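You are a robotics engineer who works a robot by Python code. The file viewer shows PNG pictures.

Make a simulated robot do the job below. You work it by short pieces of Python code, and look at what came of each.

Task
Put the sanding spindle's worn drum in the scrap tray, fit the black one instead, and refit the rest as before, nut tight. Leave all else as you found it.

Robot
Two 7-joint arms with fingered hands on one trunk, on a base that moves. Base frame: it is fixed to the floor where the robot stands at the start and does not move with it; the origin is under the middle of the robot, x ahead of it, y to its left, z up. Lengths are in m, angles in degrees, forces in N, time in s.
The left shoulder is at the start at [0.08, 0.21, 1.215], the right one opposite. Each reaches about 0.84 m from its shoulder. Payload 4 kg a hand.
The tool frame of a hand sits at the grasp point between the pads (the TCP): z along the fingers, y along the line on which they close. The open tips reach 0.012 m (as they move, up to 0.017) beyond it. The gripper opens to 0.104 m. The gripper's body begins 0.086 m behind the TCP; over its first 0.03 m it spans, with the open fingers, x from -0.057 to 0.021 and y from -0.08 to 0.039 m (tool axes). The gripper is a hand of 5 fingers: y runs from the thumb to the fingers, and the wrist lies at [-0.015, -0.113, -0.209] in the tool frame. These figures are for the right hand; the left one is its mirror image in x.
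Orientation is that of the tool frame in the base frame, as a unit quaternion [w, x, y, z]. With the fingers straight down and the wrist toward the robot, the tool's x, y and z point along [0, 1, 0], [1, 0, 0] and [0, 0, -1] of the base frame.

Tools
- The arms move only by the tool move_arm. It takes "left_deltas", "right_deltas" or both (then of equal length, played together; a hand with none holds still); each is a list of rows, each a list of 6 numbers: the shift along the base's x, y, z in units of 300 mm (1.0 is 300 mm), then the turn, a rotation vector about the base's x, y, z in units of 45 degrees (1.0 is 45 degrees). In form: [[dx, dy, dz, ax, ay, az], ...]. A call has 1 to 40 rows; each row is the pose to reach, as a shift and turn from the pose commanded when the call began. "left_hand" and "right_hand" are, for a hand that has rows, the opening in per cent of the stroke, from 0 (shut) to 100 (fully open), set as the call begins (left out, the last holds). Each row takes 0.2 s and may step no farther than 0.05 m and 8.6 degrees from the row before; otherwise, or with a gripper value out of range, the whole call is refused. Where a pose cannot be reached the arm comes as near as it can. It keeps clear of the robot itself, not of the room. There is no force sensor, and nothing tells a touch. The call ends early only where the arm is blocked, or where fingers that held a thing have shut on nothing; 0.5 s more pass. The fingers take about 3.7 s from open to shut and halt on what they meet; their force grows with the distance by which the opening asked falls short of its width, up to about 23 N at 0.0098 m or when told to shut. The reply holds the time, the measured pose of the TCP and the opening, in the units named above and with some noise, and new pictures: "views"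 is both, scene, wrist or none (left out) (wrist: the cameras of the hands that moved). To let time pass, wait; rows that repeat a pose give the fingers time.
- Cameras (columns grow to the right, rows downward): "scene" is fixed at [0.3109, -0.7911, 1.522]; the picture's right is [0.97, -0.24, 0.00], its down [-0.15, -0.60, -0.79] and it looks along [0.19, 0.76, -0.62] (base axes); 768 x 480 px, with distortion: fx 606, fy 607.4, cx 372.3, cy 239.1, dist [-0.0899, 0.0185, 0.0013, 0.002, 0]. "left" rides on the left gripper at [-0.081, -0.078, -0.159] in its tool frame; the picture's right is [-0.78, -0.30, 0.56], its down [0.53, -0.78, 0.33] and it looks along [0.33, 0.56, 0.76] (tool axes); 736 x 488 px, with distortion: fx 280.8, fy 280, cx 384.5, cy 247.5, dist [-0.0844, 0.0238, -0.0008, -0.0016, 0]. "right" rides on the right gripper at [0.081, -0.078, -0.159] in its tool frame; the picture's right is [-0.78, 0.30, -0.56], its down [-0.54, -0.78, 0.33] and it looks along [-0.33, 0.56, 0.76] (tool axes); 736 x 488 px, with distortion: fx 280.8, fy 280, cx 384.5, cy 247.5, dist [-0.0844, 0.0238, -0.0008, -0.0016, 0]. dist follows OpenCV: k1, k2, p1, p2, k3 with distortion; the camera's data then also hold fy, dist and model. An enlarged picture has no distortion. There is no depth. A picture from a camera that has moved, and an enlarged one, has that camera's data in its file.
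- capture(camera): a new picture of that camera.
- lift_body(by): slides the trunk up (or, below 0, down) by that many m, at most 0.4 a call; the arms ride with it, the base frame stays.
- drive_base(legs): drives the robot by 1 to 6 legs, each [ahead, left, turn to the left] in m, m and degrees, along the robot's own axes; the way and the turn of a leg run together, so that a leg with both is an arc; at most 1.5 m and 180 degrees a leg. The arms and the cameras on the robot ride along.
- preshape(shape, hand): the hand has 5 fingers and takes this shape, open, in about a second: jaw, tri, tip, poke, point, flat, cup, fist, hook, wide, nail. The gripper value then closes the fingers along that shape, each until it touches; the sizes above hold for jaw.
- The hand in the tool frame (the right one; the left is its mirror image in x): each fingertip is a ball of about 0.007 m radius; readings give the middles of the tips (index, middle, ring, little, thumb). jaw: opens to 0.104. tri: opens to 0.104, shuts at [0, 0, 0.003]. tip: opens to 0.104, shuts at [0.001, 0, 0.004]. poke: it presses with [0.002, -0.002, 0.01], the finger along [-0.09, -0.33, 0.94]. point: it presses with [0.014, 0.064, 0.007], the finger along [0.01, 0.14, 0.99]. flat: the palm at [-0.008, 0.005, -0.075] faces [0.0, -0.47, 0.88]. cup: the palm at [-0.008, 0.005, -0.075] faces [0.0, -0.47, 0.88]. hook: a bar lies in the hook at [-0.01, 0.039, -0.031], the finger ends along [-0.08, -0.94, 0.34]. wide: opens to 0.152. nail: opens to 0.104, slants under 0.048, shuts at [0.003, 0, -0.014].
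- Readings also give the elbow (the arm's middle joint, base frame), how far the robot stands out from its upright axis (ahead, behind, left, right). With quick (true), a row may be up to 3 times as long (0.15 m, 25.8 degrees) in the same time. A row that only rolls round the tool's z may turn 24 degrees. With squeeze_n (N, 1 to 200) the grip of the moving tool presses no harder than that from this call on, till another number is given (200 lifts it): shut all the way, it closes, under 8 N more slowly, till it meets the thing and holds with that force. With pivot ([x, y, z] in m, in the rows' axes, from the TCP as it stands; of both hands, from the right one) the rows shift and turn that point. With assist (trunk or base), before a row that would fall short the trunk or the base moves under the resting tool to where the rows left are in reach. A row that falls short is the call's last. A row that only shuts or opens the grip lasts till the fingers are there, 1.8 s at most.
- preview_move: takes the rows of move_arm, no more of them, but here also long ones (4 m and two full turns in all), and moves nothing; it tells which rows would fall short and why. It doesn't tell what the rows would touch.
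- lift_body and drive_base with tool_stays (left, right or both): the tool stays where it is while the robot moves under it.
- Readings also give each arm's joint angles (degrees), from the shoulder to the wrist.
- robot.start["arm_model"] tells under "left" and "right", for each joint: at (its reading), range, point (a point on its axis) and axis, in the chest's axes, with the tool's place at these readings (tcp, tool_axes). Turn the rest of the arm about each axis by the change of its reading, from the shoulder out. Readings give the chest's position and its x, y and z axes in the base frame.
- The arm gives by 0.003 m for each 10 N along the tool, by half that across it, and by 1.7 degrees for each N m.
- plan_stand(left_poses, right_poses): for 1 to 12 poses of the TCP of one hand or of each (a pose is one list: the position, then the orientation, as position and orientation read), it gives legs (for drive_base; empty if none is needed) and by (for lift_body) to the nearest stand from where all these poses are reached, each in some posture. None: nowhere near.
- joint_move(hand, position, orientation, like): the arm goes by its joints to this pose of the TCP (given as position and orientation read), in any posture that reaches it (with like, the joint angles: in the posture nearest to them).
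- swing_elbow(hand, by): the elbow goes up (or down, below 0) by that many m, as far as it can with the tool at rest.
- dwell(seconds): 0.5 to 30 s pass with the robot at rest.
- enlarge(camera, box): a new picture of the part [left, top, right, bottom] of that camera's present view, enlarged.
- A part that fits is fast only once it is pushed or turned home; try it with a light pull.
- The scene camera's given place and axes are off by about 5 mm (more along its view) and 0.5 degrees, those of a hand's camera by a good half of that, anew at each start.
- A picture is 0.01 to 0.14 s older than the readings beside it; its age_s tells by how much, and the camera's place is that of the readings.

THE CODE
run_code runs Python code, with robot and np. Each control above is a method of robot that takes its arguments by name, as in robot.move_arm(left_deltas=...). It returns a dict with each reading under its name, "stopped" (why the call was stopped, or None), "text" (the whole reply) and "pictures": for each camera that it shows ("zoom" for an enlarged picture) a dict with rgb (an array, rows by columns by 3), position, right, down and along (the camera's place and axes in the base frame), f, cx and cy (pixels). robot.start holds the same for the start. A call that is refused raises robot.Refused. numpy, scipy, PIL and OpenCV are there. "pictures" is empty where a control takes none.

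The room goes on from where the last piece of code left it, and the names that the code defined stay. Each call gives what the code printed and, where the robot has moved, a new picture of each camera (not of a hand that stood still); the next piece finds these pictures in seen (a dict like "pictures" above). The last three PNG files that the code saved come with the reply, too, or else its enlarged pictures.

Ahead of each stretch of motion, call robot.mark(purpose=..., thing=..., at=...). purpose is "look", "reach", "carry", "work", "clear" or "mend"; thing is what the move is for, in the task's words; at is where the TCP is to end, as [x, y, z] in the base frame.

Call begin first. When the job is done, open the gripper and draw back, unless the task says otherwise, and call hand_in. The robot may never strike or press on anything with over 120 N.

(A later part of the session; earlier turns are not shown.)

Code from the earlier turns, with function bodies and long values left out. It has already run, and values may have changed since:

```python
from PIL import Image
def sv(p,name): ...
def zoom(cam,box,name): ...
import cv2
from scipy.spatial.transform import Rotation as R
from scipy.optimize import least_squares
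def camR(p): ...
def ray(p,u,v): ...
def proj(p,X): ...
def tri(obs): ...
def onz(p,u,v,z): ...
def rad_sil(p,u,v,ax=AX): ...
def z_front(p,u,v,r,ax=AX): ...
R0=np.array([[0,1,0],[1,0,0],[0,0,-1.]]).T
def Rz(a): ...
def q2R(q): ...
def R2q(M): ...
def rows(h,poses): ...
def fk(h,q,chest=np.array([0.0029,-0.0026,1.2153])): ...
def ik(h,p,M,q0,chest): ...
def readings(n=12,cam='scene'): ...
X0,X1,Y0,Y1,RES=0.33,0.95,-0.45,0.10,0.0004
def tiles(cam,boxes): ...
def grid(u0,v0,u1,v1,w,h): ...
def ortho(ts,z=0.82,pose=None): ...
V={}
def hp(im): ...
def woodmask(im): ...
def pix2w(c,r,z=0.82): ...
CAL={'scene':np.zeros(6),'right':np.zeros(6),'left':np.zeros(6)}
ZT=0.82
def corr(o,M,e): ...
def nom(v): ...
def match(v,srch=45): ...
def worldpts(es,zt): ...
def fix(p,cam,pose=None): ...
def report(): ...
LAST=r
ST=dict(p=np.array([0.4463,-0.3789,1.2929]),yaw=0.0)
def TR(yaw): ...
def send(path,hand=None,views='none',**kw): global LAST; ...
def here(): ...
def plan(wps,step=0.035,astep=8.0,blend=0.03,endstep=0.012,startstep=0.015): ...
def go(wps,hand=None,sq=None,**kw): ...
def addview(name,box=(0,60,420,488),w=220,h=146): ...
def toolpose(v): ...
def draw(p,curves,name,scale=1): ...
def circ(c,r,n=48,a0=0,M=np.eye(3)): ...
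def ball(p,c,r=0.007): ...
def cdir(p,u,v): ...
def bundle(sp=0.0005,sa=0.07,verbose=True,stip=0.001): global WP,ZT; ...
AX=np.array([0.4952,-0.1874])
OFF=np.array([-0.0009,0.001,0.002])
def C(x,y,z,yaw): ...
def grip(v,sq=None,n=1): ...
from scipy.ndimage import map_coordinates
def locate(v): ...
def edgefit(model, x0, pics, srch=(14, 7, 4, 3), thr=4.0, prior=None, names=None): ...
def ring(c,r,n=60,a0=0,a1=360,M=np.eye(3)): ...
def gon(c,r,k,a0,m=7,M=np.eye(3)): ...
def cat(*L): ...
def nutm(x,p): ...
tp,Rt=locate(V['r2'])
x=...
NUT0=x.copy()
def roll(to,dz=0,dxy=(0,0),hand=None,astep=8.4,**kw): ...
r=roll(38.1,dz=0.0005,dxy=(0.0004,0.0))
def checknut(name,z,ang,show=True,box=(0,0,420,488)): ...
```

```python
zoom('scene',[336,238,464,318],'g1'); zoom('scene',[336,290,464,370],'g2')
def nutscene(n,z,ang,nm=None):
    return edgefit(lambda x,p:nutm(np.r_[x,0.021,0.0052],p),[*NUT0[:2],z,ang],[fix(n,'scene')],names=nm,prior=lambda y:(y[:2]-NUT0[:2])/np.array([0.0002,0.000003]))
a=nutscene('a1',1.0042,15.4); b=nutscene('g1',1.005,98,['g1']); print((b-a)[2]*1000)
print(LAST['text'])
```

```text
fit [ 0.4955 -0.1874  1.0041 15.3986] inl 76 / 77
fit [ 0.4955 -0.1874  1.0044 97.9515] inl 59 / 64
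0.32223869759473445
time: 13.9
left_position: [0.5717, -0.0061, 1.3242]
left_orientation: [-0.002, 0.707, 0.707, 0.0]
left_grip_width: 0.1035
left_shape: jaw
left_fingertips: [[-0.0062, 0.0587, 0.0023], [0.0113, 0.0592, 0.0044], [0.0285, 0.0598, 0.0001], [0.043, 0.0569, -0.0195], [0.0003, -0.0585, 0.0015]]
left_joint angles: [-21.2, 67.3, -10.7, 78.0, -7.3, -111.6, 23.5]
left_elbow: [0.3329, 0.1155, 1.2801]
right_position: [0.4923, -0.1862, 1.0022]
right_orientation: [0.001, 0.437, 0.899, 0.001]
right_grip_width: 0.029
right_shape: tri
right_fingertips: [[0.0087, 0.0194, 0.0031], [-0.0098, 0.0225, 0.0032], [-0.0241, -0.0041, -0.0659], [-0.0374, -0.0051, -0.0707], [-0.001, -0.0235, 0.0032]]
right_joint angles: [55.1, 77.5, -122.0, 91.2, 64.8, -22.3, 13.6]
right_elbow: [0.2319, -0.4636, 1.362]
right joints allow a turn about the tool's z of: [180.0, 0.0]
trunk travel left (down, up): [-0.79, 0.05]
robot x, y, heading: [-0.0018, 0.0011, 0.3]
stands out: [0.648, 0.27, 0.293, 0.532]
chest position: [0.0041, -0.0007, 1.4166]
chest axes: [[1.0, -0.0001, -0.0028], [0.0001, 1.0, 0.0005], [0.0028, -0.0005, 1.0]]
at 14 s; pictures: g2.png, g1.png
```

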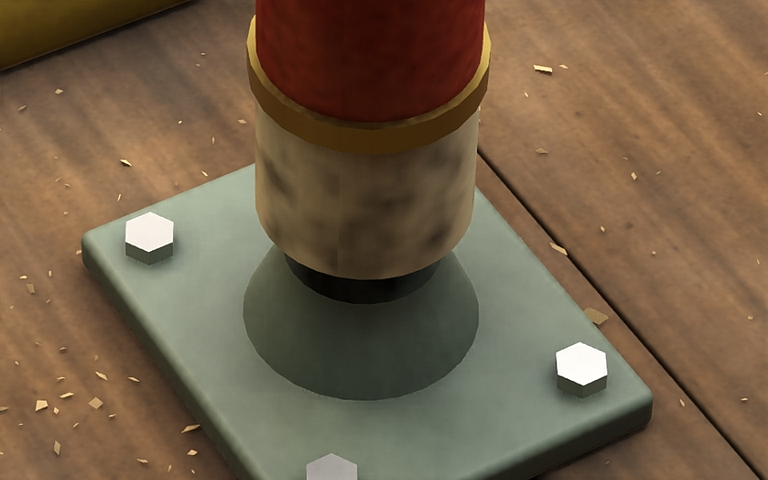

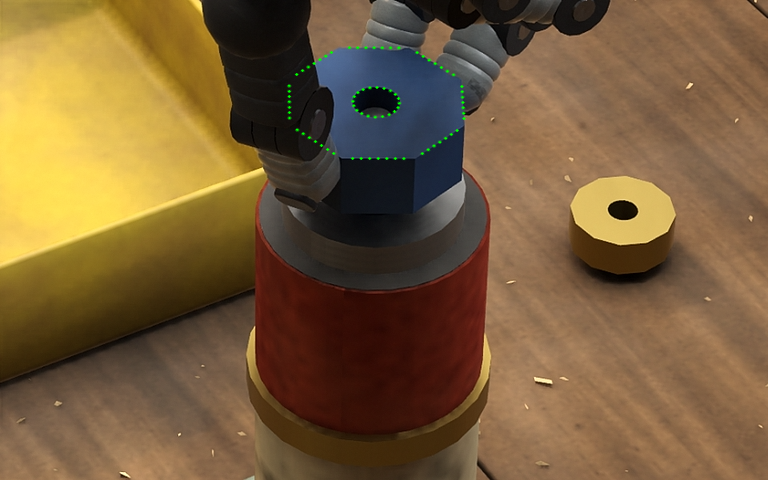

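```python
def preview(path):
    rs=[[float(x) for x in np.r_[(np.array(w[:3])-ST['p'])/0.3,0,0,(w[3]-ST['yaw'])/45]] for w in path]
    return robot.preview_move(right_deltas=rs)['text'].split('\n')[0]
h=here()
for st in(8,15):
  for tot in(90,135,180): print(st,tot,preview([np.r_[h[:3],h[3]+a] for a in np.arange(st,tot+1,st)]))
ch=np.array(LAST['chest position']); q=np.array(LAST['right_joint angles'],float)
print(fk('right',q,ch)[0])
for a in range(38,240,15):
    q,e=ik('right',np.array([0.4947,-0.19,1.0]),Rz(a)@R0,q,ch); print(a,q.round(0),round(e,2),fk('right',q,ch)[2][3])
```

```text
8 90 every row is in reach
8 135 every row is in reach
8 180 every row is in reach
15 90 every row is in reach
15 135 every row is in reach
15 180 every row is in reach
[ 0.4924 -0.185   1.0058]
38 [  55.   77. -122.   89.   68.  -22.   10.] 0.0 [ 0.2356 -0.4603  1.3603]
53 [  58.   69. -111.   83.   91.  -35.  -34.] 0.01 [ 0.2133 -0.4586  1.3151]
68 [  56.   65. -103.   76.  100.  -48.  -58.] 0.0 [ 0.2168 -0.4466  1.2932]
83 [ 51.  63. -98.  68. 105. -60. -76.] 0.0 [ 0.2338 -0.4313  1.2849]
98 [ 45.  63. -94.  60. 107. -71. -91.] 0.0 [ 0.2567 -0.4129  1.2838]
113 [  38.   64.  -91.   52.  107.  -81. -105.] 0.0 [ 0.2809 -0.3912  1.2864]
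128 [  31.   65.  -89.   44.  105.  -89. -118.] 0.0 [ 0.3034 -0.3665  1.2909]
143 [  24.   66.  -89.   38.  103.  -96. -131.] 0.0 [ 0.3222 -0.3406  1.2958]
158 [  19.   67.  -89.   33.   98. -101. -143.] 0.0 [ 0.336  -0.3163  1.3002]
173 [  14.   68.  -90.   31.   94. -105. -155.] 0.0 [ 0.3448 -0.297   1.3035]
188 [  12.   68.  -92.   32.   88. -106. -166.] 0.0 [ 0.3494 -0.2851  1.3058]
203 [  12.   71. -101.   40.   90. -104. -172.] 5.88 [ 0.3552 -0.2874  1.3227]
218 [  13.   75. -111.   52.   90.  -98. -172.] 22.06 [ 0.3604 -0.2939  1.3467]
233 [  12.   80. -123.   63.   90.  -91. -172.] 36.79 [ 0.3687 -0.2866  1.3791]
at 14 s; pictures: scene
```

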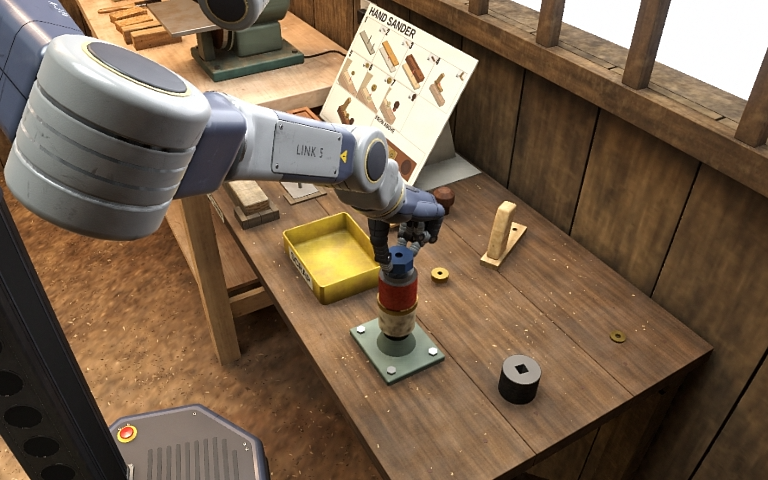

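```python
h=here()
r=go([h+[0.0012,-0.0012,0.0002,25],h+[0.0012,-0.0012,0.0006,90]],astep=8.4,endstep=0.03,startstep=0.03)
print(np.array(r['right_fingertips'])[[0,1,4]].tolist(), r['right_joint angles'],r['right_elbow'],r.get("right joints allow a turn about the tool's z of"))
checknut('r4',1.005,98+90)
```

```text
t 16.7 cmd [ 0.4977 -0.1896  1.0001] 128.1 err mm [-4.2  0.6  1.1] deg [ 0.25 -0.03  0.07] w 0.0285 
[[0.0095, 0.0219, 0.0043], [-0.0079, 0.0235, 0.0042], [0.0009, -0.0244, 0.0031]] [31.0, 71.0, -102.0, 45.9, 118.8, -84.1, -118.7] [0.3153, -0.3743, 1.3231] [80.0, -70.0]
r4 60
tool [ 0.4951 -0.188   1.0025] minus cmd [-2.58  1.61  2.43] [ 0.05  0.28 -0.18]
fit [  0.4954  -0.1874   1.0053 186.8896] inl 62 / 71
nut rise 1.09 in tool [-0.5937  0.3217 -2.7282]
at 17 s; pictures: scene, right, d2.png, d1.png
```

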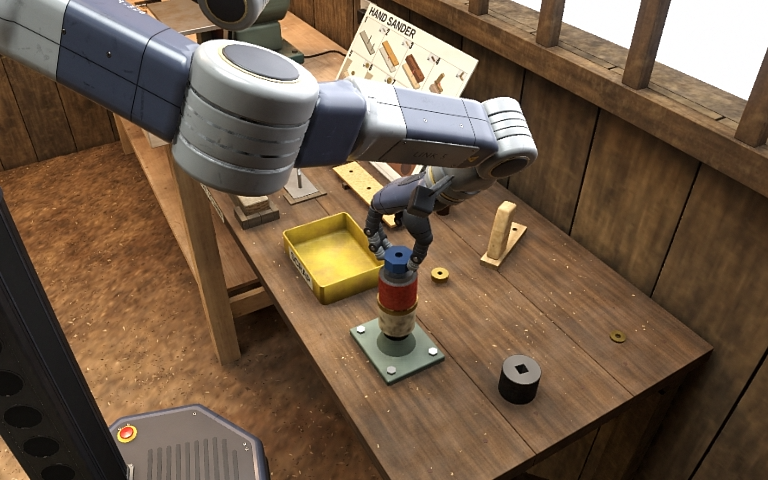

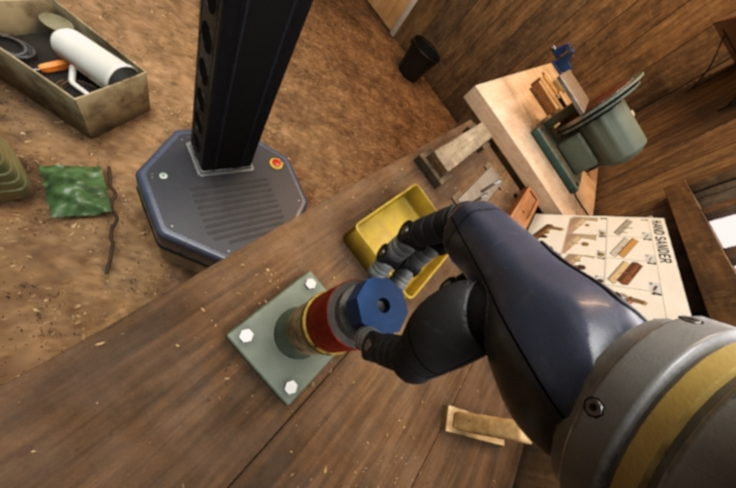

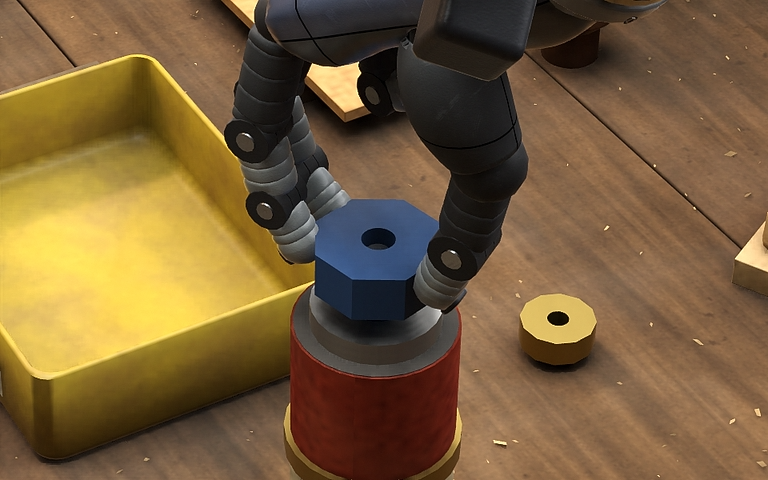

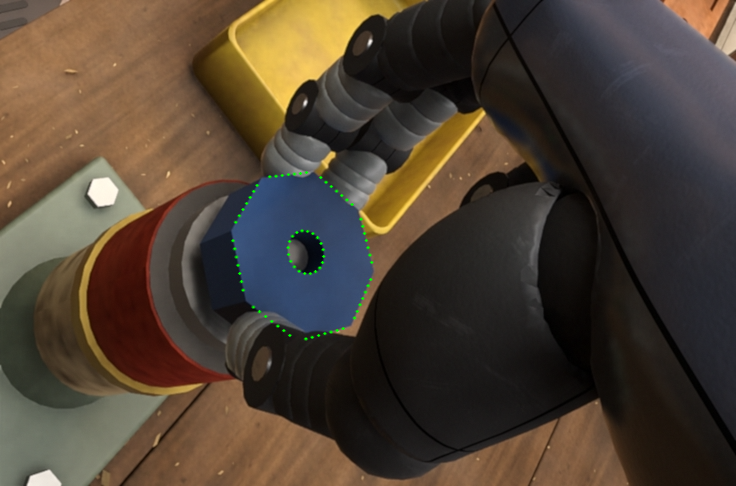

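```python
bundle(sp=0.0006); report()
NUT0=edgefit(nutm,[*AX,1.0044,15.6,0.021,0.0055],[fix('a1','scene'),fix('z2','left',V['l0']['pose']),fix('z3','right',V['r0']['pose'])])
zoom('scene',[336,238,464,318],'g1')
a=nutscene('a1',NUT0[2],15.4); b=nutscene('g1',NUT0[2]+0.001,187,['g1']); print((b-a)[2]*1000)
```

```text
scene [ 1.49 -2.56  3.55] [ 0.033 -0.064  0.266] sd [1.43 0.58 1.33]
right [-0.75 -2.85  1.53] [0.343 0.299 0.019] sd [0.43 0.39 0.59]
left [1.27 3.65 2.97] [-0.189  0.338  0.333] sd [0.77 0.62 0.76]
ZT 0.821519846119235 0.0008319047929171202
r0 233 0.177 [-0.34 -0.07  0.88] [ 0.043 -0.057 -0.042] 
l0 182 0.195 [-0.69 -0.7  -0.22] [0.018 0.025 0.016] 
l1 208 0.218 [0.74 0.84 0.34] [-0.028 -0.008  0.002] 
r1 171 0.224 [-0.37  0.11  0.15] [ 0.017  0.024 -0.039] [-0.45  1.49  1.3 ]
r2 145 0.211 [ 1.07  0.32 -0.32] [ 0.121  0.093 -0.03 ] [-1.57  0.27  2.13]
r3 69 0.237 [ 0.62  0.01 -0.4 ] [-0.163  0.025 -0.089] [-3.28  2.56  1.8 ]
r4 60 0.145 [ 0.38 -0.03  0.27] [-0.015 -0.003  0.194] [-2.87  0.33  1.62]
nut top [ 0.4954 -0.1879  1.0033] [0.2608 0.2273 0.0677]
boltFL [ 0.4488 -0.1534  0.8382] [0.2129 0.2348 0.163 ]
boltFR [ 0.4732 -0.2418  0.8374] [0.0736 0.0736]
boltBR [ 0.5422 -0.2229  0.8384] [0.0821 0.0807 0.1049]
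blk c [ 0.6416 -0.3082  0.8661] [0.2503 0.2214 0.0405]
blk1 [ 0.6337 -0.3015  0.8661] [0.0943 0.1812 0.1277]
blk2 [ 0.6483 -0.3003  0.866 ] [0.2092 0.2695 0.1209]
blk3 [ 0.6495 -0.3148  0.866 ] [0.307  0.2961 0.148 ]
blk4 [ 0.635  -0.3161  0.8661] [0.2795 0.2642 0.1349]
nail [ 0.7353 -0.3294  0.8212] [0.2502 0.3512 0.1012]
fit [ 0.4955 -0.1878  1.0033 15.4374  0.021   0.0052] inl 206 / 217
fit [ 0.4956 -0.1878  1.0032 15.4697] inl 76 / 77
fit [  0.4957  -0.1878   1.0039 187.1284] inl 61 / 68
0.6987559635078799
at 17 s; pictures: g1.png
```

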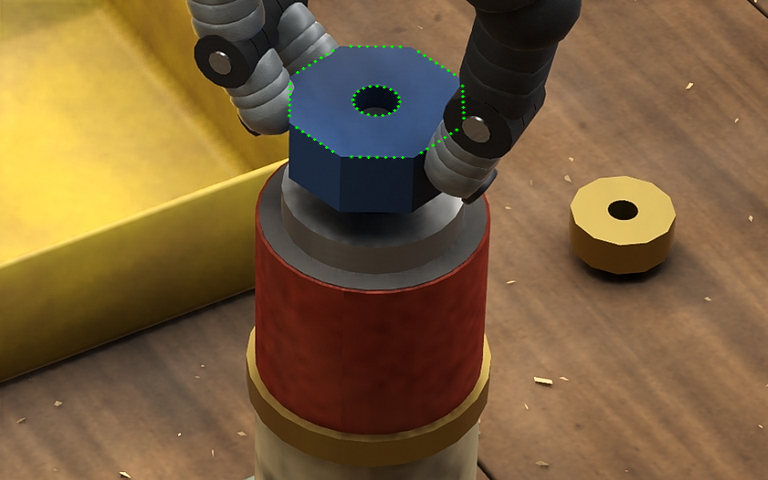

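```python
AX=NUT0[:2].copy(); ZN0=a[2]
OY=np.array([-90,-52,0,38,128,185]); OT=np.array([[-1.0,1.0,2.0],[-1.2,1.3,2.0],[-2.4,2.2,1.9],[-3.3,2.4,1.8],[-3.1,0.5,1.6],[-2.6,0.3,1.5]])/1000
def off(yaw): return np.array([np.interp(yaw,OY,OT[:,j]) for j in range(3)])
def C(x,y,z,yaw): return np.r_[np.array([x,y,z])-off(yaw),yaw]
def rollpath(y1,z1,st=15):
    h=here(); y0=h[3]; p0=h[:3]+off(y0); p1=np.r_[AX,z1]; L=abs(y1-y0); n=int(np.ceil(L/st+1)); w=np.ones(n); w[0]=w[-1]=0.5; s=np.cumsum(w)/w.sum()
    return [C(*(p0+(p1-p0)*t),y0+(y1-y0)*t) for t in s]
print(preview(rollpath(180,1.004)+[C(*AX,1.004,a) for a in np.arange(165,-106,-15)]))
r=send(rollpath(180,1.0035)); print(r['right_joint angles'],r['right_elbow'],r.get("right joints allow a turn about the tool's z of"))
NA=187.1
def nutstate(dexp,extra=0):
    zoom('scene',[336,232,464,312],'g1'); ang=NA+dexp
    b=nutscene('g1',ZN0+(ang-15.45)/360*0.0015+extra,ang,['g1']); print('turned',round(b[3]-15.45,1),'rise',round((b[2]-ZN0)*1000,2),'by pitch',round((b[3]-15.45)/360*1.5,2)); return b
b=nutstate(52)
```

```text
every row is in reach
t 18.1 cmd [ 0.4981 -0.1881  1.002 ] 180.0 err mm [-2.4 -1.1  0.3] deg [-0.08  0.41  0.16] w 0.0286 
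[11.9, 73.4, -108.4, 31.5, 109.4, -101.4, -160.6] [0.3585, -0.2853, 1.336] [130.0, -10.0]
fit [  0.4956  -0.1878   1.0042 239.5521] inl 63 / 72
turned 224.1 rise 0.92 by pitch 0.93
at 18 s; pictures: scene, right, g1.png
```

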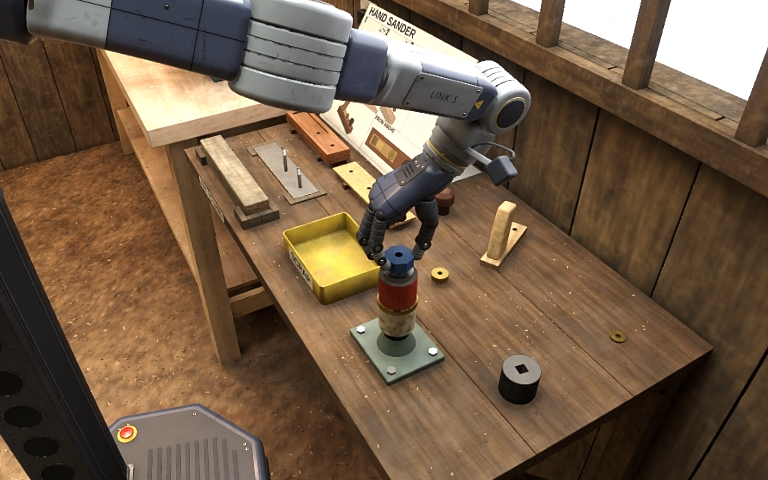

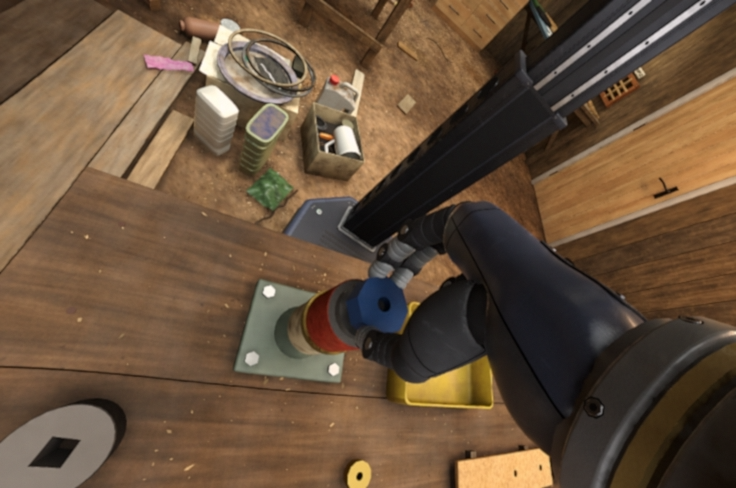

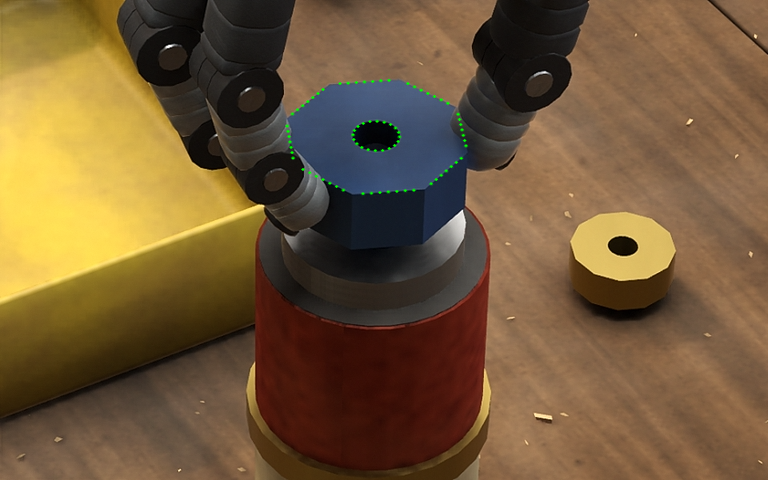

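```python
NA=b[3]
grip(52)
r=send(rollpath(-90,b[2]-0.0035,20)); print(r['right_joint angles'],r['right_elbow'],r.get("right joints allow a turn about the tool's z of"))
grip(0)
r=send(rollpath(180,b[2]-0.0035+0.0011+0.002,15)); print(r['right_joint angles'],r['right_elbow'],r.get("right joints allow a turn about the tool's z of"))
b=nutstate(270)
```

```text
t 19.8 cmd [ 0.4981 -0.1881  1.002 ] 180.0 err mm [0.1 1.8 0.8] deg [-0.16  0.32  0.  ] w 0.0551 
[[0.0085, 0.0342, 0.0046], [-0.0081, 0.0358, 0.0027], [0.0003, -0.0349, 0.0023]]
t 23.8 cmd [ 0.4965 -0.1888  0.9987] -90.0 err mm [-2.8  1.7  1.1] deg [ 0.11  0.23 -0.23] w 0.0551 
[18.0, 44.7, -69.5, 70.7, 12.9, -114.7, 128.0] [0.27, -0.2935, 1.1994] [50.0, -130.0]
t 25.5 cmd [ 0.4965 -0.1888  0.9987] -90.0 err mm [-2.3  2.   1. ] deg [-0.    0.23  0.11] w 0.0349 
[[0.0093, 0.0241, 0.0035], [-0.009, 0.0236, 0.0031], [0.0004, -0.0243, 0.003]]
t 30.1 cmd [ 0.4981 -0.1881  1.0023] 180.0 err mm [-0.7  0.2 -0.6] deg [ 0.32 -0.    0.  ] w 0.0299 
[12.7, 72.6, -105.2, 32.2, 106.4, -101.7, -160.1] [0.3556, -0.2912, 1.3313] [130.0, -10.0]
fit [  0.4956  -0.1878   1.0053 509.2935] inl 68 / 74
turned 493.8 rise 2.04 by pitch 2.06
at 30 s; pictures: scene, g1.png
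```

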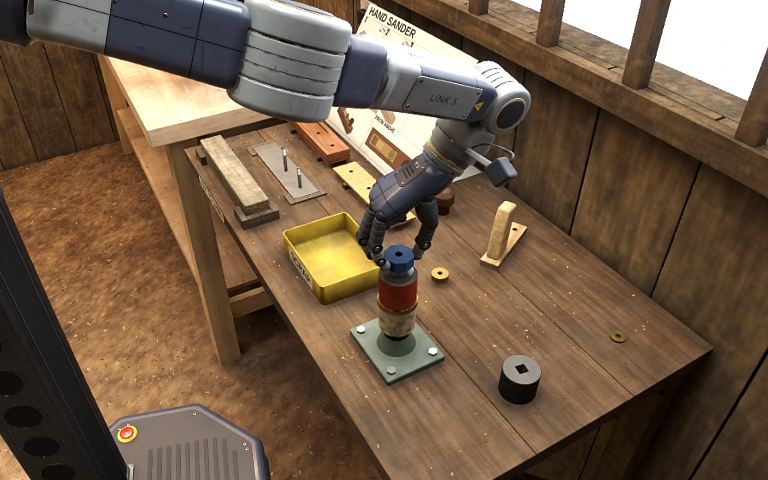

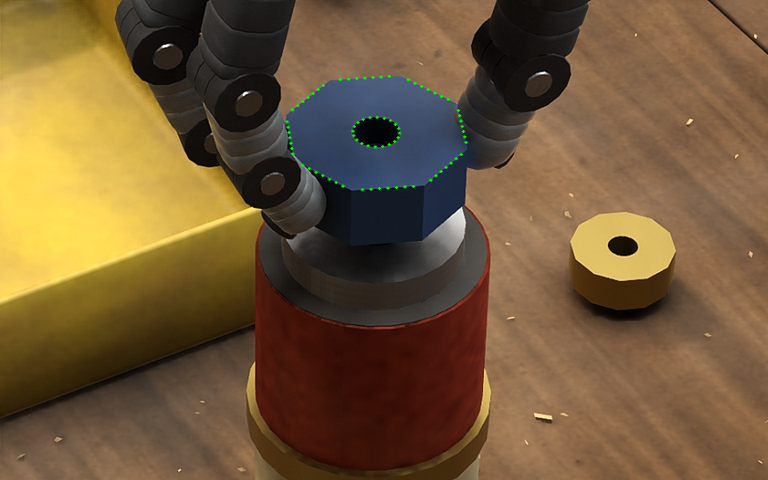

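```python
OT=np.array([[-2.2,1.6,1.2],[-1.6,1.4,1.7],[-2.4,2.2,1.9],[-3.1,2.4,1.8],[-2.6,1.0,1.4],[-0.8,1.0,0.7]])/1000
def unstroke():
    global b,NA
    NA=b[3]
    grip(52)
    r=send(rollpath(-90,b[2]-0.003,20)); print(r['right_joint angles'])
    grip(0)
    r=send(rollpath(180,b[2]-0.003+0.0011+0.002,15)); print(r['right_joint angles'])
    b=nutstate(270,0.0005)
unstroke()
```

```text
t 32.2 cmd [ 0.4981 -0.1881  1.0023] 180.0 err mm [-1.4  2.2  2.3] deg [ 0.    0.   -0.16] w 0.0537 
[[0.0091, 0.0343, 0.0035], [-0.0086, 0.0337, 0.0041], [-0.0004, -0.0349, 0.0038]]
t 36.7 cmd [ 0.4977 -0.1894  1.0011] -90.0 err mm [0.1 1.4 0.4] deg [-0.23 -0.   -0.  ] w 0.0537 
[17.5, 44.4, -68.2, 70.3, 11.6, -114.6, 127.0]
t 39.2 cmd [ 0.4977 -0.1894  1.0011] -90.0 err mm [-0.2  1.2  0.1] deg [-0.23 -0.   -0.  ] w 0.0299 
[[0.0088, 0.0197, 0.0035], [-0.0089, 0.0223, 0.0038], [0.0002, -0.0253, 0.0038]]
t 43.6 cmd [ 0.4965 -0.1888  1.0046] 180.0 err mm [-2.3 -0.7 -2. ] deg [-0.08  0.24 -0.32] w 0.0279 
[13.5, 73.5, -107.4, 34.1, 108.4, -101.3, -159.1]
fit [  0.4955  -0.1878   1.0064 778.9848] inl 69 / 76
turned 763.5 rise 3.18 by pitch 3.18
at 44 s; pictures: scene, g1.png
```

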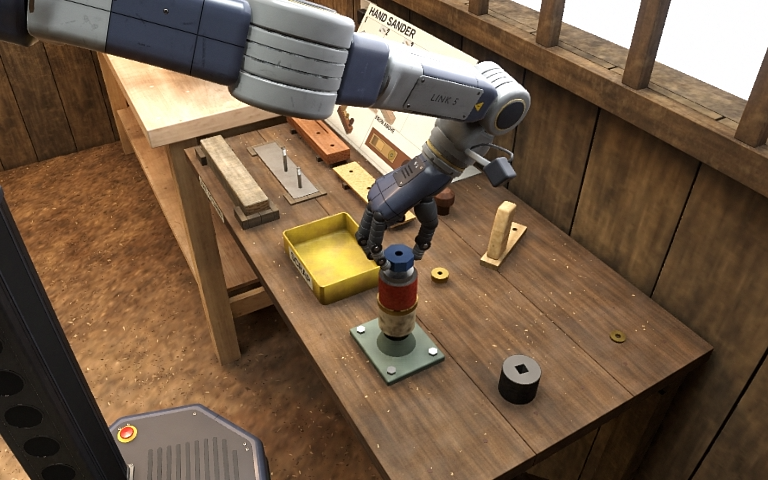

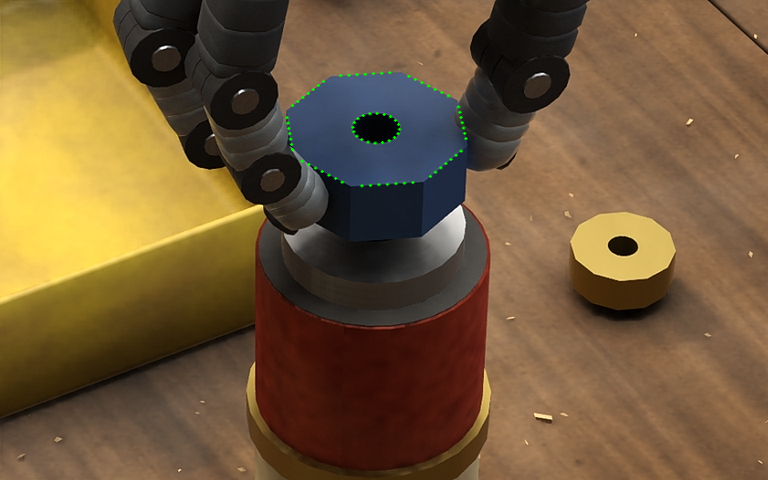

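```python
OT[0]=np.array([-1.3,1.5,0.8])/1000; OT[-1]=np.array([-1.2,1.0,1.0])/1000
unstroke()
```

```text
t 45.1 cmd [ 0.4965 -0.1888  1.0046] 180.0 err mm [-2.3  0.8  0.7] deg [ 0.    0.16 -0.16] w 0.0538 
[[0.009, 0.034, 0.0046], [-0.0087, 0.0334, 0.0039], [-0.0002, -0.0354, 0.0032]]
t 49.6 cmd [ 0.4968 -0.1893  1.0026] -90.0 err mm [-1.4  0.  -0.6] deg [-0.    0.23 -0.  ] w 0.0539 
[18.2, 44.7, -69.1, 71.1, 12.5, -115.1, 127.3]
t 52.0 cmd [ 0.4968 -0.1893  1.0026] -90.0 err mm [-1.3  0.3 -0.5] deg [-0.    0.23  0.11] w 0.0316 
[[0.0086, 0.0223, 0.0041], [-0.0094, 0.0215, 0.0032], [0.0009, -0.0255, 0.0029]]
t 56.5 cmd [ 0.4968 -0.1888  1.0055] 180.0 err mm [-1.   0.2 -0.3] deg [ 0.49  0.32 -0.08] w 0.031 
[13.4, 73.4, -107.2, 33.7, 108.3, -101.3, -159.7]
fit [   0.4956   -0.1878    1.0075 1050.9089] inl 69 / 76
turned 1035.5 rise 4.29 by pitch 4.31
at 57 s; pictures: scene, g1.png
```

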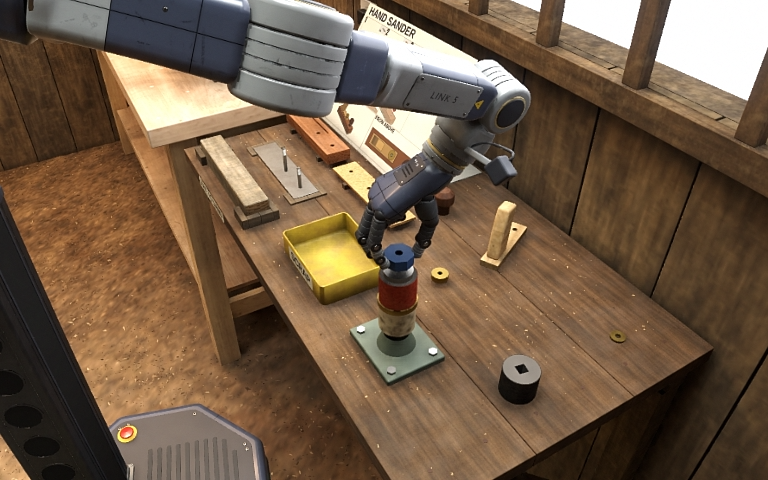

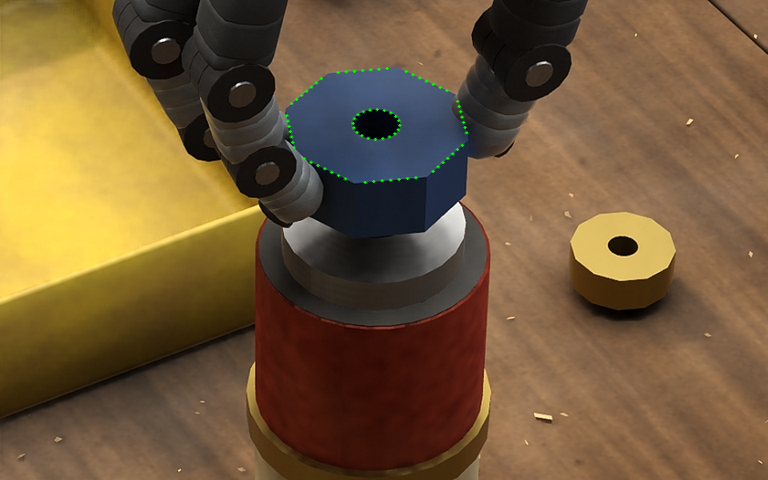

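```python
OT[0]=np.array([-1.3,1.0,0.2])/1000
unstroke()
```

```text
t 58.0 cmd [ 0.4968 -0.1888  1.0055] 180.0 err mm [-0.3  1.2  1.6] deg [ 0.16 -0.   -0.24] w 0.0544 
[[0.0086, 0.0339, 0.004], [-0.0089, 0.0358, 0.004], [-0.0011, -0.0364, 0.0032]]
t 62.1 cmd [ 0.4968 -0.1888  1.0043] -90.0 err mm [-1.7  1.6  1.4] deg [ 0.11  0.11 -0.  ] w 0.0543 
[18.1, 45.4, -69.7, 71.4, 13.6, -115.6, 128.1]
t 63.8 cmd [ 0.4968 -0.1888  1.0043] -90.0 err mm [-0.4  2.   1.5] deg [0.11 0.11 0.23] w 0.0306 
[[0.0087, 0.0232, 0.0045], [-0.0087, 0.0232, 0.004], [-0.0002, -0.0242, 0.0031]]
t 68.3 cmd [ 0.4968 -0.1888  1.0066] 180.0 err mm [-0.7 -0.2  0.4] deg [0.24 0.08 0.16] w 0.0289 
[13.2, 73.7, -107.0, 33.6, 108.2, -101.6, -159.8]
fit [   0.4956   -0.1878    1.0087 1321.532 ] inl 65 / 74
turned 1306.1 rise 5.42 by pitch 5.44
at 68 s; pictures: scene, g1.png
```

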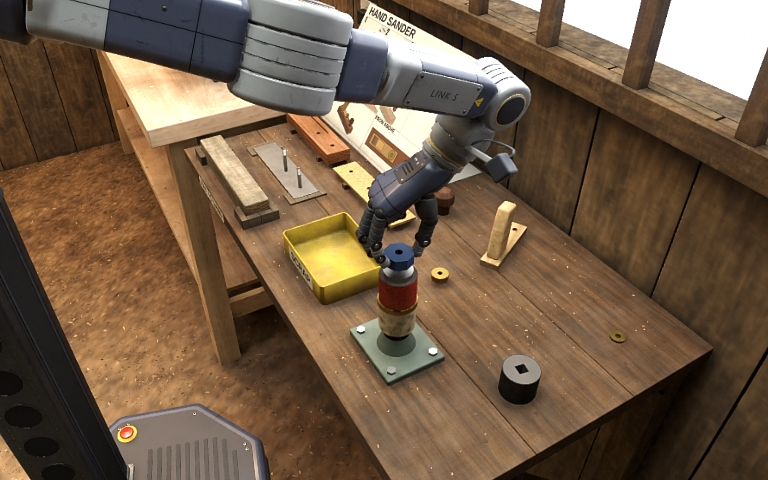

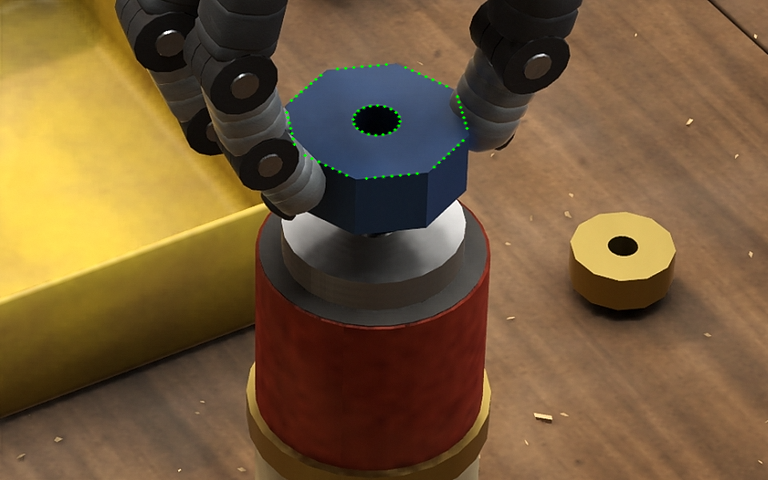

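```python
OT[0]=np.array([-1.3,1.3,0.6])/1000
def unstroke():
    global b,NA
    NA=b[3]
    grip(52)
    r=send(rollpath(-88,b[2]-0.0042,20))
    grip(0)
    r=send(rollpath(182,b[2]-0.0042+0.0011+0.0024,15)); print(r['right_joint angles'])
    b=nutstate(270,0.0005)
    return (b[2]-ZN0)*1000-(b[3]-15.45)/360*1.5
unstroke()
```

```text
t 69.8 cmd [ 0.4968 -0.1888  1.0066] 180.0 err mm [-0.9  1.5  1.4] deg [ 0.16 -0.    0.  ] w 0.0541 
[[0.0089, 0.0338, 0.0046], [-0.0078, 0.0342, 0.0037], [0.0, -0.0351, 0.0028]]
t 74.2 cmd [ 0.4968 -0.1891  1.0038] -88.0 err mm [-2.7  1.1  0.7] deg [ 0.11  0.   -0.17] w 0.0541 
t 75.8 cmd [ 0.4968 -0.1891  1.0038] -88.0 err mm [-2.2  1.2  0.4] deg [ 0.12 -0.11  0.18] w 0.0321 
[[0.0081, 0.0217, 0.0037], [-0.0086, 0.0226, 0.004], [-0.0001, -0.0252, 0.0025]]
t 80.5 cmd [ 0.4968 -0.1888  1.007 ] 182.0 err mm [-1.7  0.4 -0.1] deg [0.08 0.24 0.11] w 0.0298 
[12.6, 74.4, -109.2, 33.8, 109.4, -101.4, -161.1]
fit [   0.4959   -0.1878    1.0117 1593.5626] inl 69 / 75
turned 1578.1 rise 8.47 by pitch 6.58
at 81 s; pictures: scene, g1.png
```

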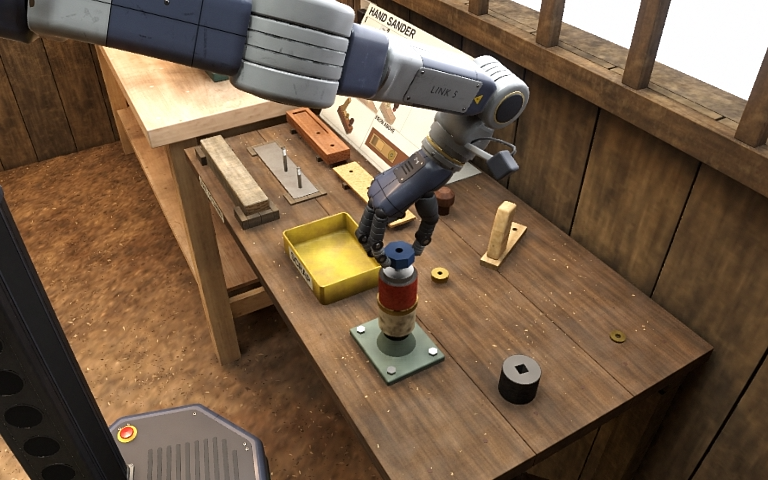

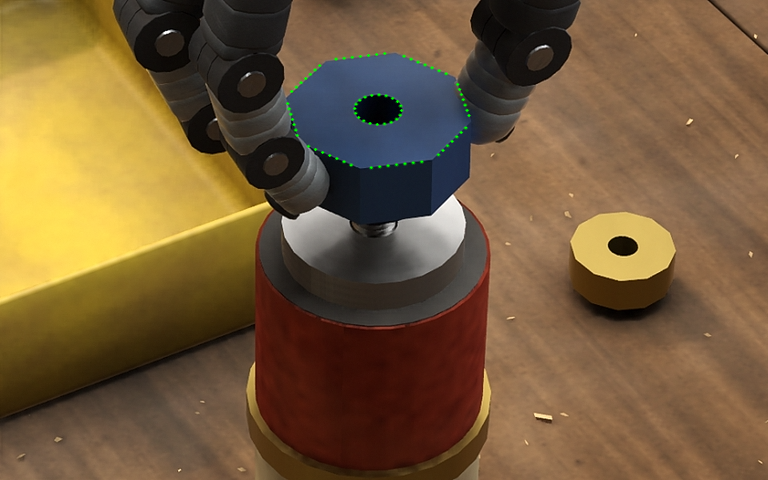

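```python
NUTP=np.array([0.50,-0.335])
robot.mark(purpose='carry',thing='nut',at=[0.50,-0.335,0.841])
h=here(); go([h+[0,0,0.030,0]],step=0.01,startstep=0.005)
zoom('scene',[336,215,464,315],'g1'); zoom('right',[300,240,440,380],'g2')
```

```text
t 81.7 cmd [ 0.4968 -0.1888  1.037 ] 182.0 err mm [-0.1 -0.3  1.3] deg [ 0.08  0.08 -0.06] w 0.0317
at 82 s; pictures: scene, right, g1.png, g2.png
```

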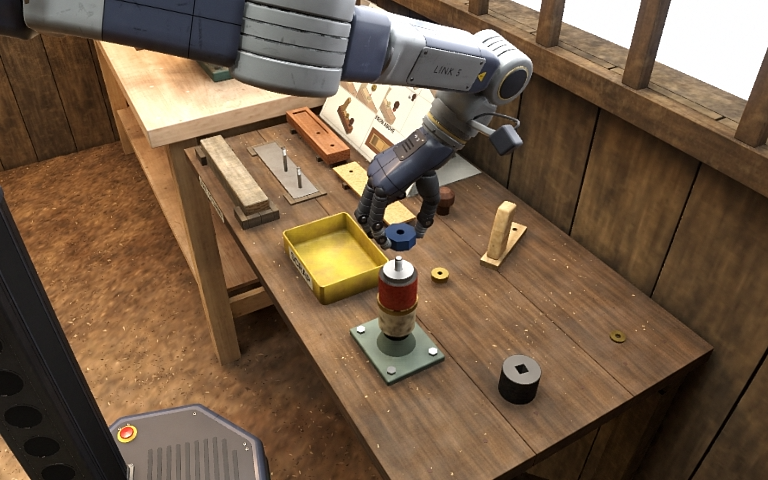

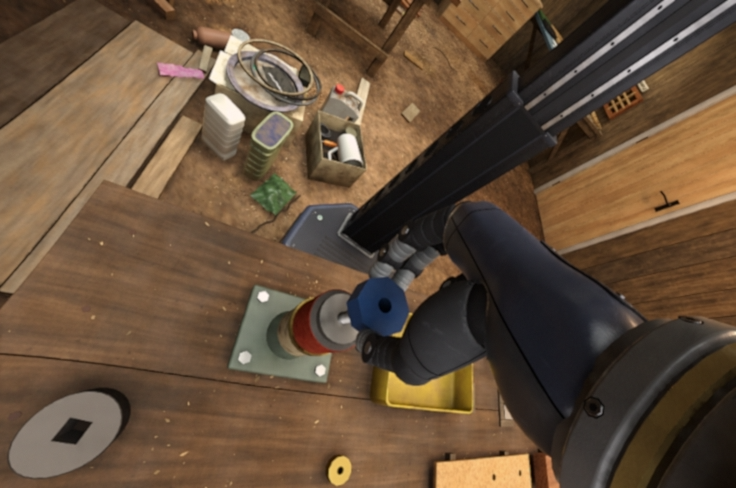

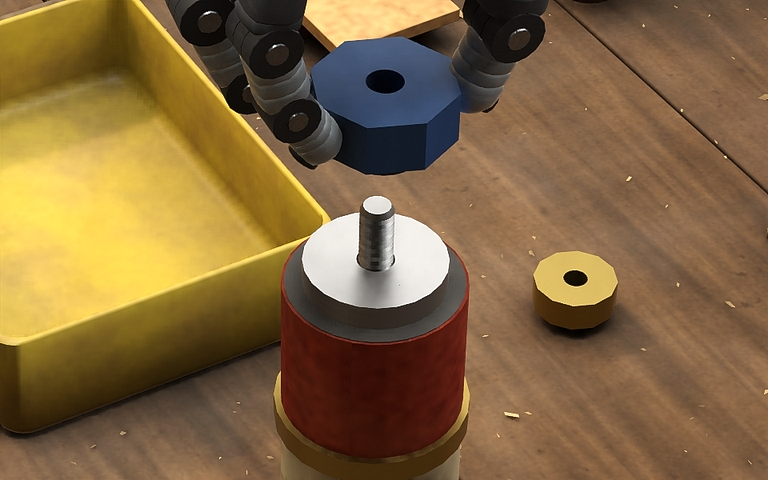

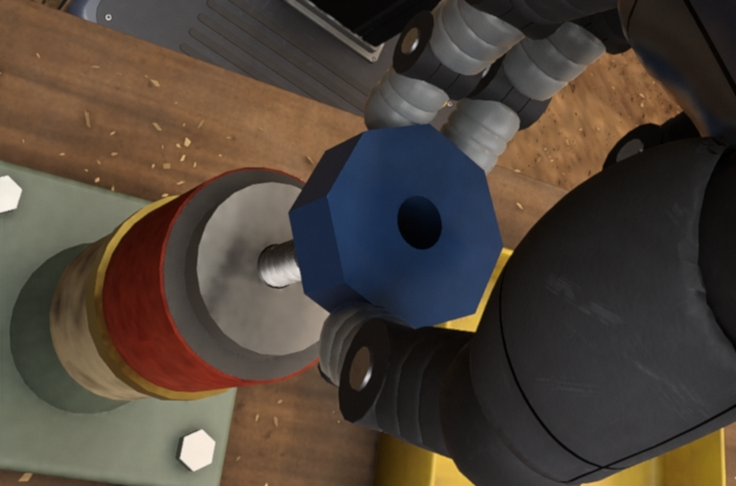

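```python
VN=[0]
def look(box=(0,0,420,488)):
    v=dict(cam='right',ts=tiles('right',grid(*box,220,146)),cmd=here(),rd=LAST); n=match(v,25); print('matches',n,end=' ')
    if n>=8: locate(v)
    else: v['pose']=corr(*nom(v),CAL['right']); v['tool']=toolpose(v)
    return v
def tiltM(a,b): return R.from_rotvec([a,b,0],degrees=True).as_matrix()
def nut6(x,p): M=tiltM(x[4],x[5]); return cat(gon(x[:3],0.021,8,x[3],M=M),ring(x[:3],0.0052,20,M=M))
v=look(); tp,Rt=v['tool']
pr=fix('g2','right',v['pose']); ps=fix('g1','scene')
c,e=tri([(pr,419.5,222),(ps,385,81)]); print(c,e)
x=edgefit(nut6,[*c,20,0,0],[pr,ps],srch=(20,14,7,4,3),names=['e1','e2']); print((x[:3]-tp)@Rt*1000)
print(np.array(LAST['right_fingertips']))
xs=edgefit(lambda x,p:ring(x[:3],x[3],24),[*AX,0.999,0.004],[ps],srch=(6,4,3),prior=lambda y:(y[:2]-NUT0[:2])/np.array([0.0002,0.000003]))
xw=edgefit(lambda x,p:ring(x[:3],x[3],60),[*AX,0.979,0.021],[ps,pr],srch=(6,4,3))
```

```text
matches 40 tool [ 0.4965 -0.1892  1.0379] minus cmd [-0.22 -0.36  0.99] [-0.16  0.1   0.08]
[ 0.4967 -0.1881  1.0426] [0.1922 0.1922]
fit [ 0.4965 -0.188   1.0426 16.2422  0.3339 -0.1062] inl 129 / 148
[-1.1944  0.0237 -4.6102]
[[ 0.0081  0.0217  0.0037]
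 [-0.0089  0.023   0.0024]
 [-0.0257 -0.004  -0.0649]
 [-0.0368 -0.0061 -0.0705]
 [ 0.0003 -0.0251  0.0025]]
fit [ 0.4956 -0.1878  0.9988  0.0039] inl 26 / 26
fit [ 0.4955 -0.1878  0.9789  0.0209] inl 97 / 104
at 82 s; pictures: e1.png, e2.png
```

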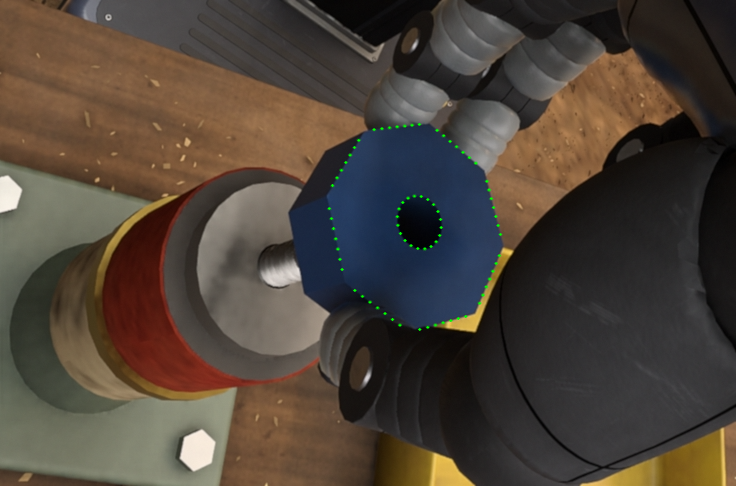

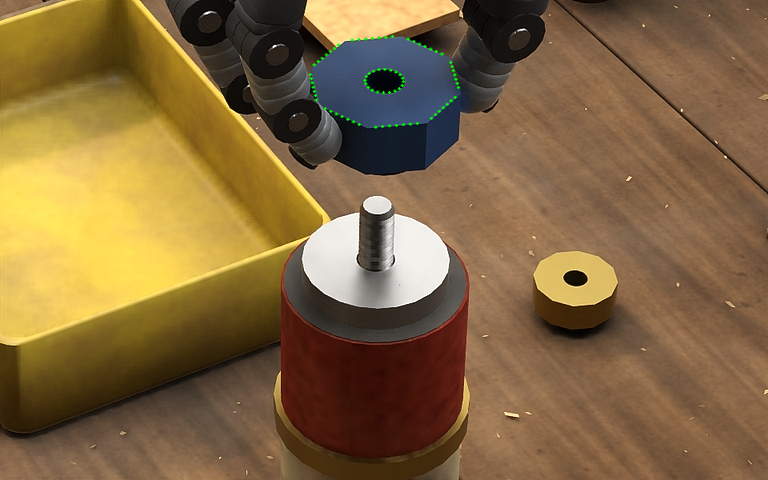

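```python
V['scene']['oc']=ortho(V['scene']['ts'],ZT,corr(*nom(V['scene']),CAL['scene']))
im=ortho(V['r0']['ts'],ZT,V['r0']['pose']).copy()
def w2p(x,y): return int((Y1-y)/RES),int((X1-x)/RES)
NUTP=np.array([0.53,-0.385]); REDP=np.array([0.46,-0.318])
cv2.circle(im,w2p(*NUTP),int(0.021/RES),(0,0,255),3); cv2.circle(im,w2p(*REDP),int(0.027/RES),(255,0,0),3)
Image.fromarray(im).resize((825,930)).save('o.png')
p=fix('c1','scene'); pl=fix('c2','left',V['l0']['pose'])
print(tri([(p,428,55),(pl,69,266)]),tri([(p,326,376),(pl,640,362)]), onz(p,159,140,0.862), onz(pl,338,42,0.862))
h=here()
wps=[[0.505,-0.26,1.045,120],[*NUTP,0.93,50],[*NUTP,0.845,45]]
pa=plan(wps); print(len(pa),preview(pa))
```

```text
(array([0.4812, 0.1139, 0.8662]), array([0.5395, 0.5395])) (array([ 0.4024, -0.0728,  0.8654]), array([0.8945, 0.8945])) [0.3622 0.0884 0.862 ] [ 0.5222 -0.0424  0.862 ]
21 every row is in reach
at 82 s; pictures: scene, o.png
```

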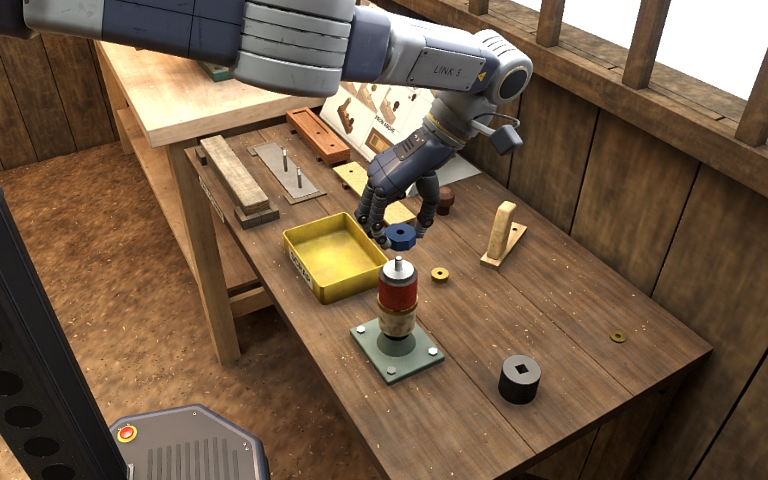

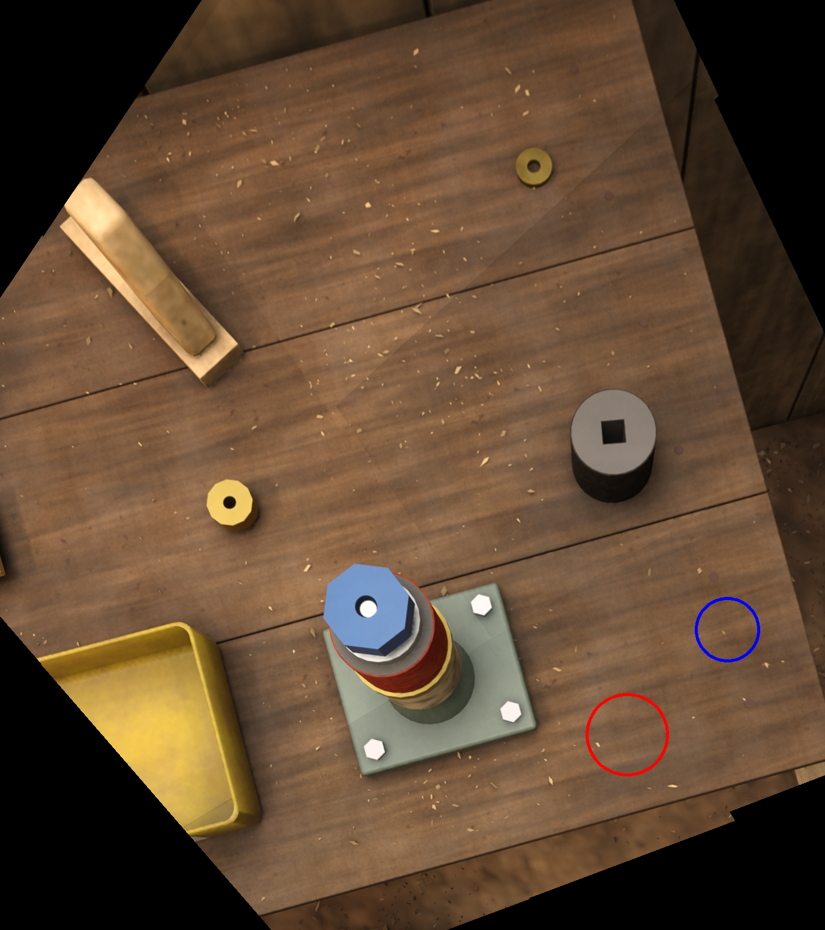

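```python
NUTP=np.array([0.535,-0.378]); REDP=np.array([0.465,-0.315])
robot.mark(purpose='carry',thing='nut',at=[*NUTP,0.841])
r=go([[0.505,-0.27,1.045,120],[*NUTP,0.92,35],[*NUTP,0.840,30]],endstep=0.006,blend=0.045)
print(r['right_joint angles'],r['chest position'])
v=look(); tp,Rt=v['tool']
def around(cam,X,w,name,pose=None):
    base=V['scene']['ts'][0] if cam=='scene' else None
    p0=robot.capture(camera=cam)['pictures'][cam]; u,vv=proj(fix(p0,cam,pose),np.array(X))[0]; H,W=p0['rgb'].shape[:2]; h=w*H/W
    u0=int(np.clip(u-w/2,0,W-w)); v0=int(np.clip(vv-h/2,0,H-h)); zoom(cam,[u0,v0,u0+int(w),v0+int(h)],name); return fix(name,cam,pose)
c=tp+Rt@np.array([-0.0012,0,-0.0046])
pr=around('right',c,160,'g2',v['pose']); ps=around('scene',c,128,'g1')
x=edgefit(nut6,[*c,16.2-152,0,0],[pr,ps],srch=(14,7,4,3),names=['g2','g1']); print('bottom over bench',(x[2]-0.0244-ZT)*1000)
```

```text
t 86.7 cmd [ 0.535 -0.378  0.84 ] 30.0 err mm [-4.2 -0.8  1.2] deg [0.11 0.2  0.25] w 0.0304 
[55.4, 50.8, -100.2, 33.4, 121.1, -33.5, -79.4] [0.0035, -0.0016, 1.4138]
matches 104 tool [ 0.5308 -0.379   0.8404] minus cmd [-4.23 -0.95  0.42] [0.35 0.19 0.34]
fit [   0.5314   -0.3803    0.8452 -134.9315   -0.0058   -0.1817] inl 102 / 108
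bottom over bench -0.7473844019536546
at 87 s; pictures: scene, right, g2.png, g1.png
```

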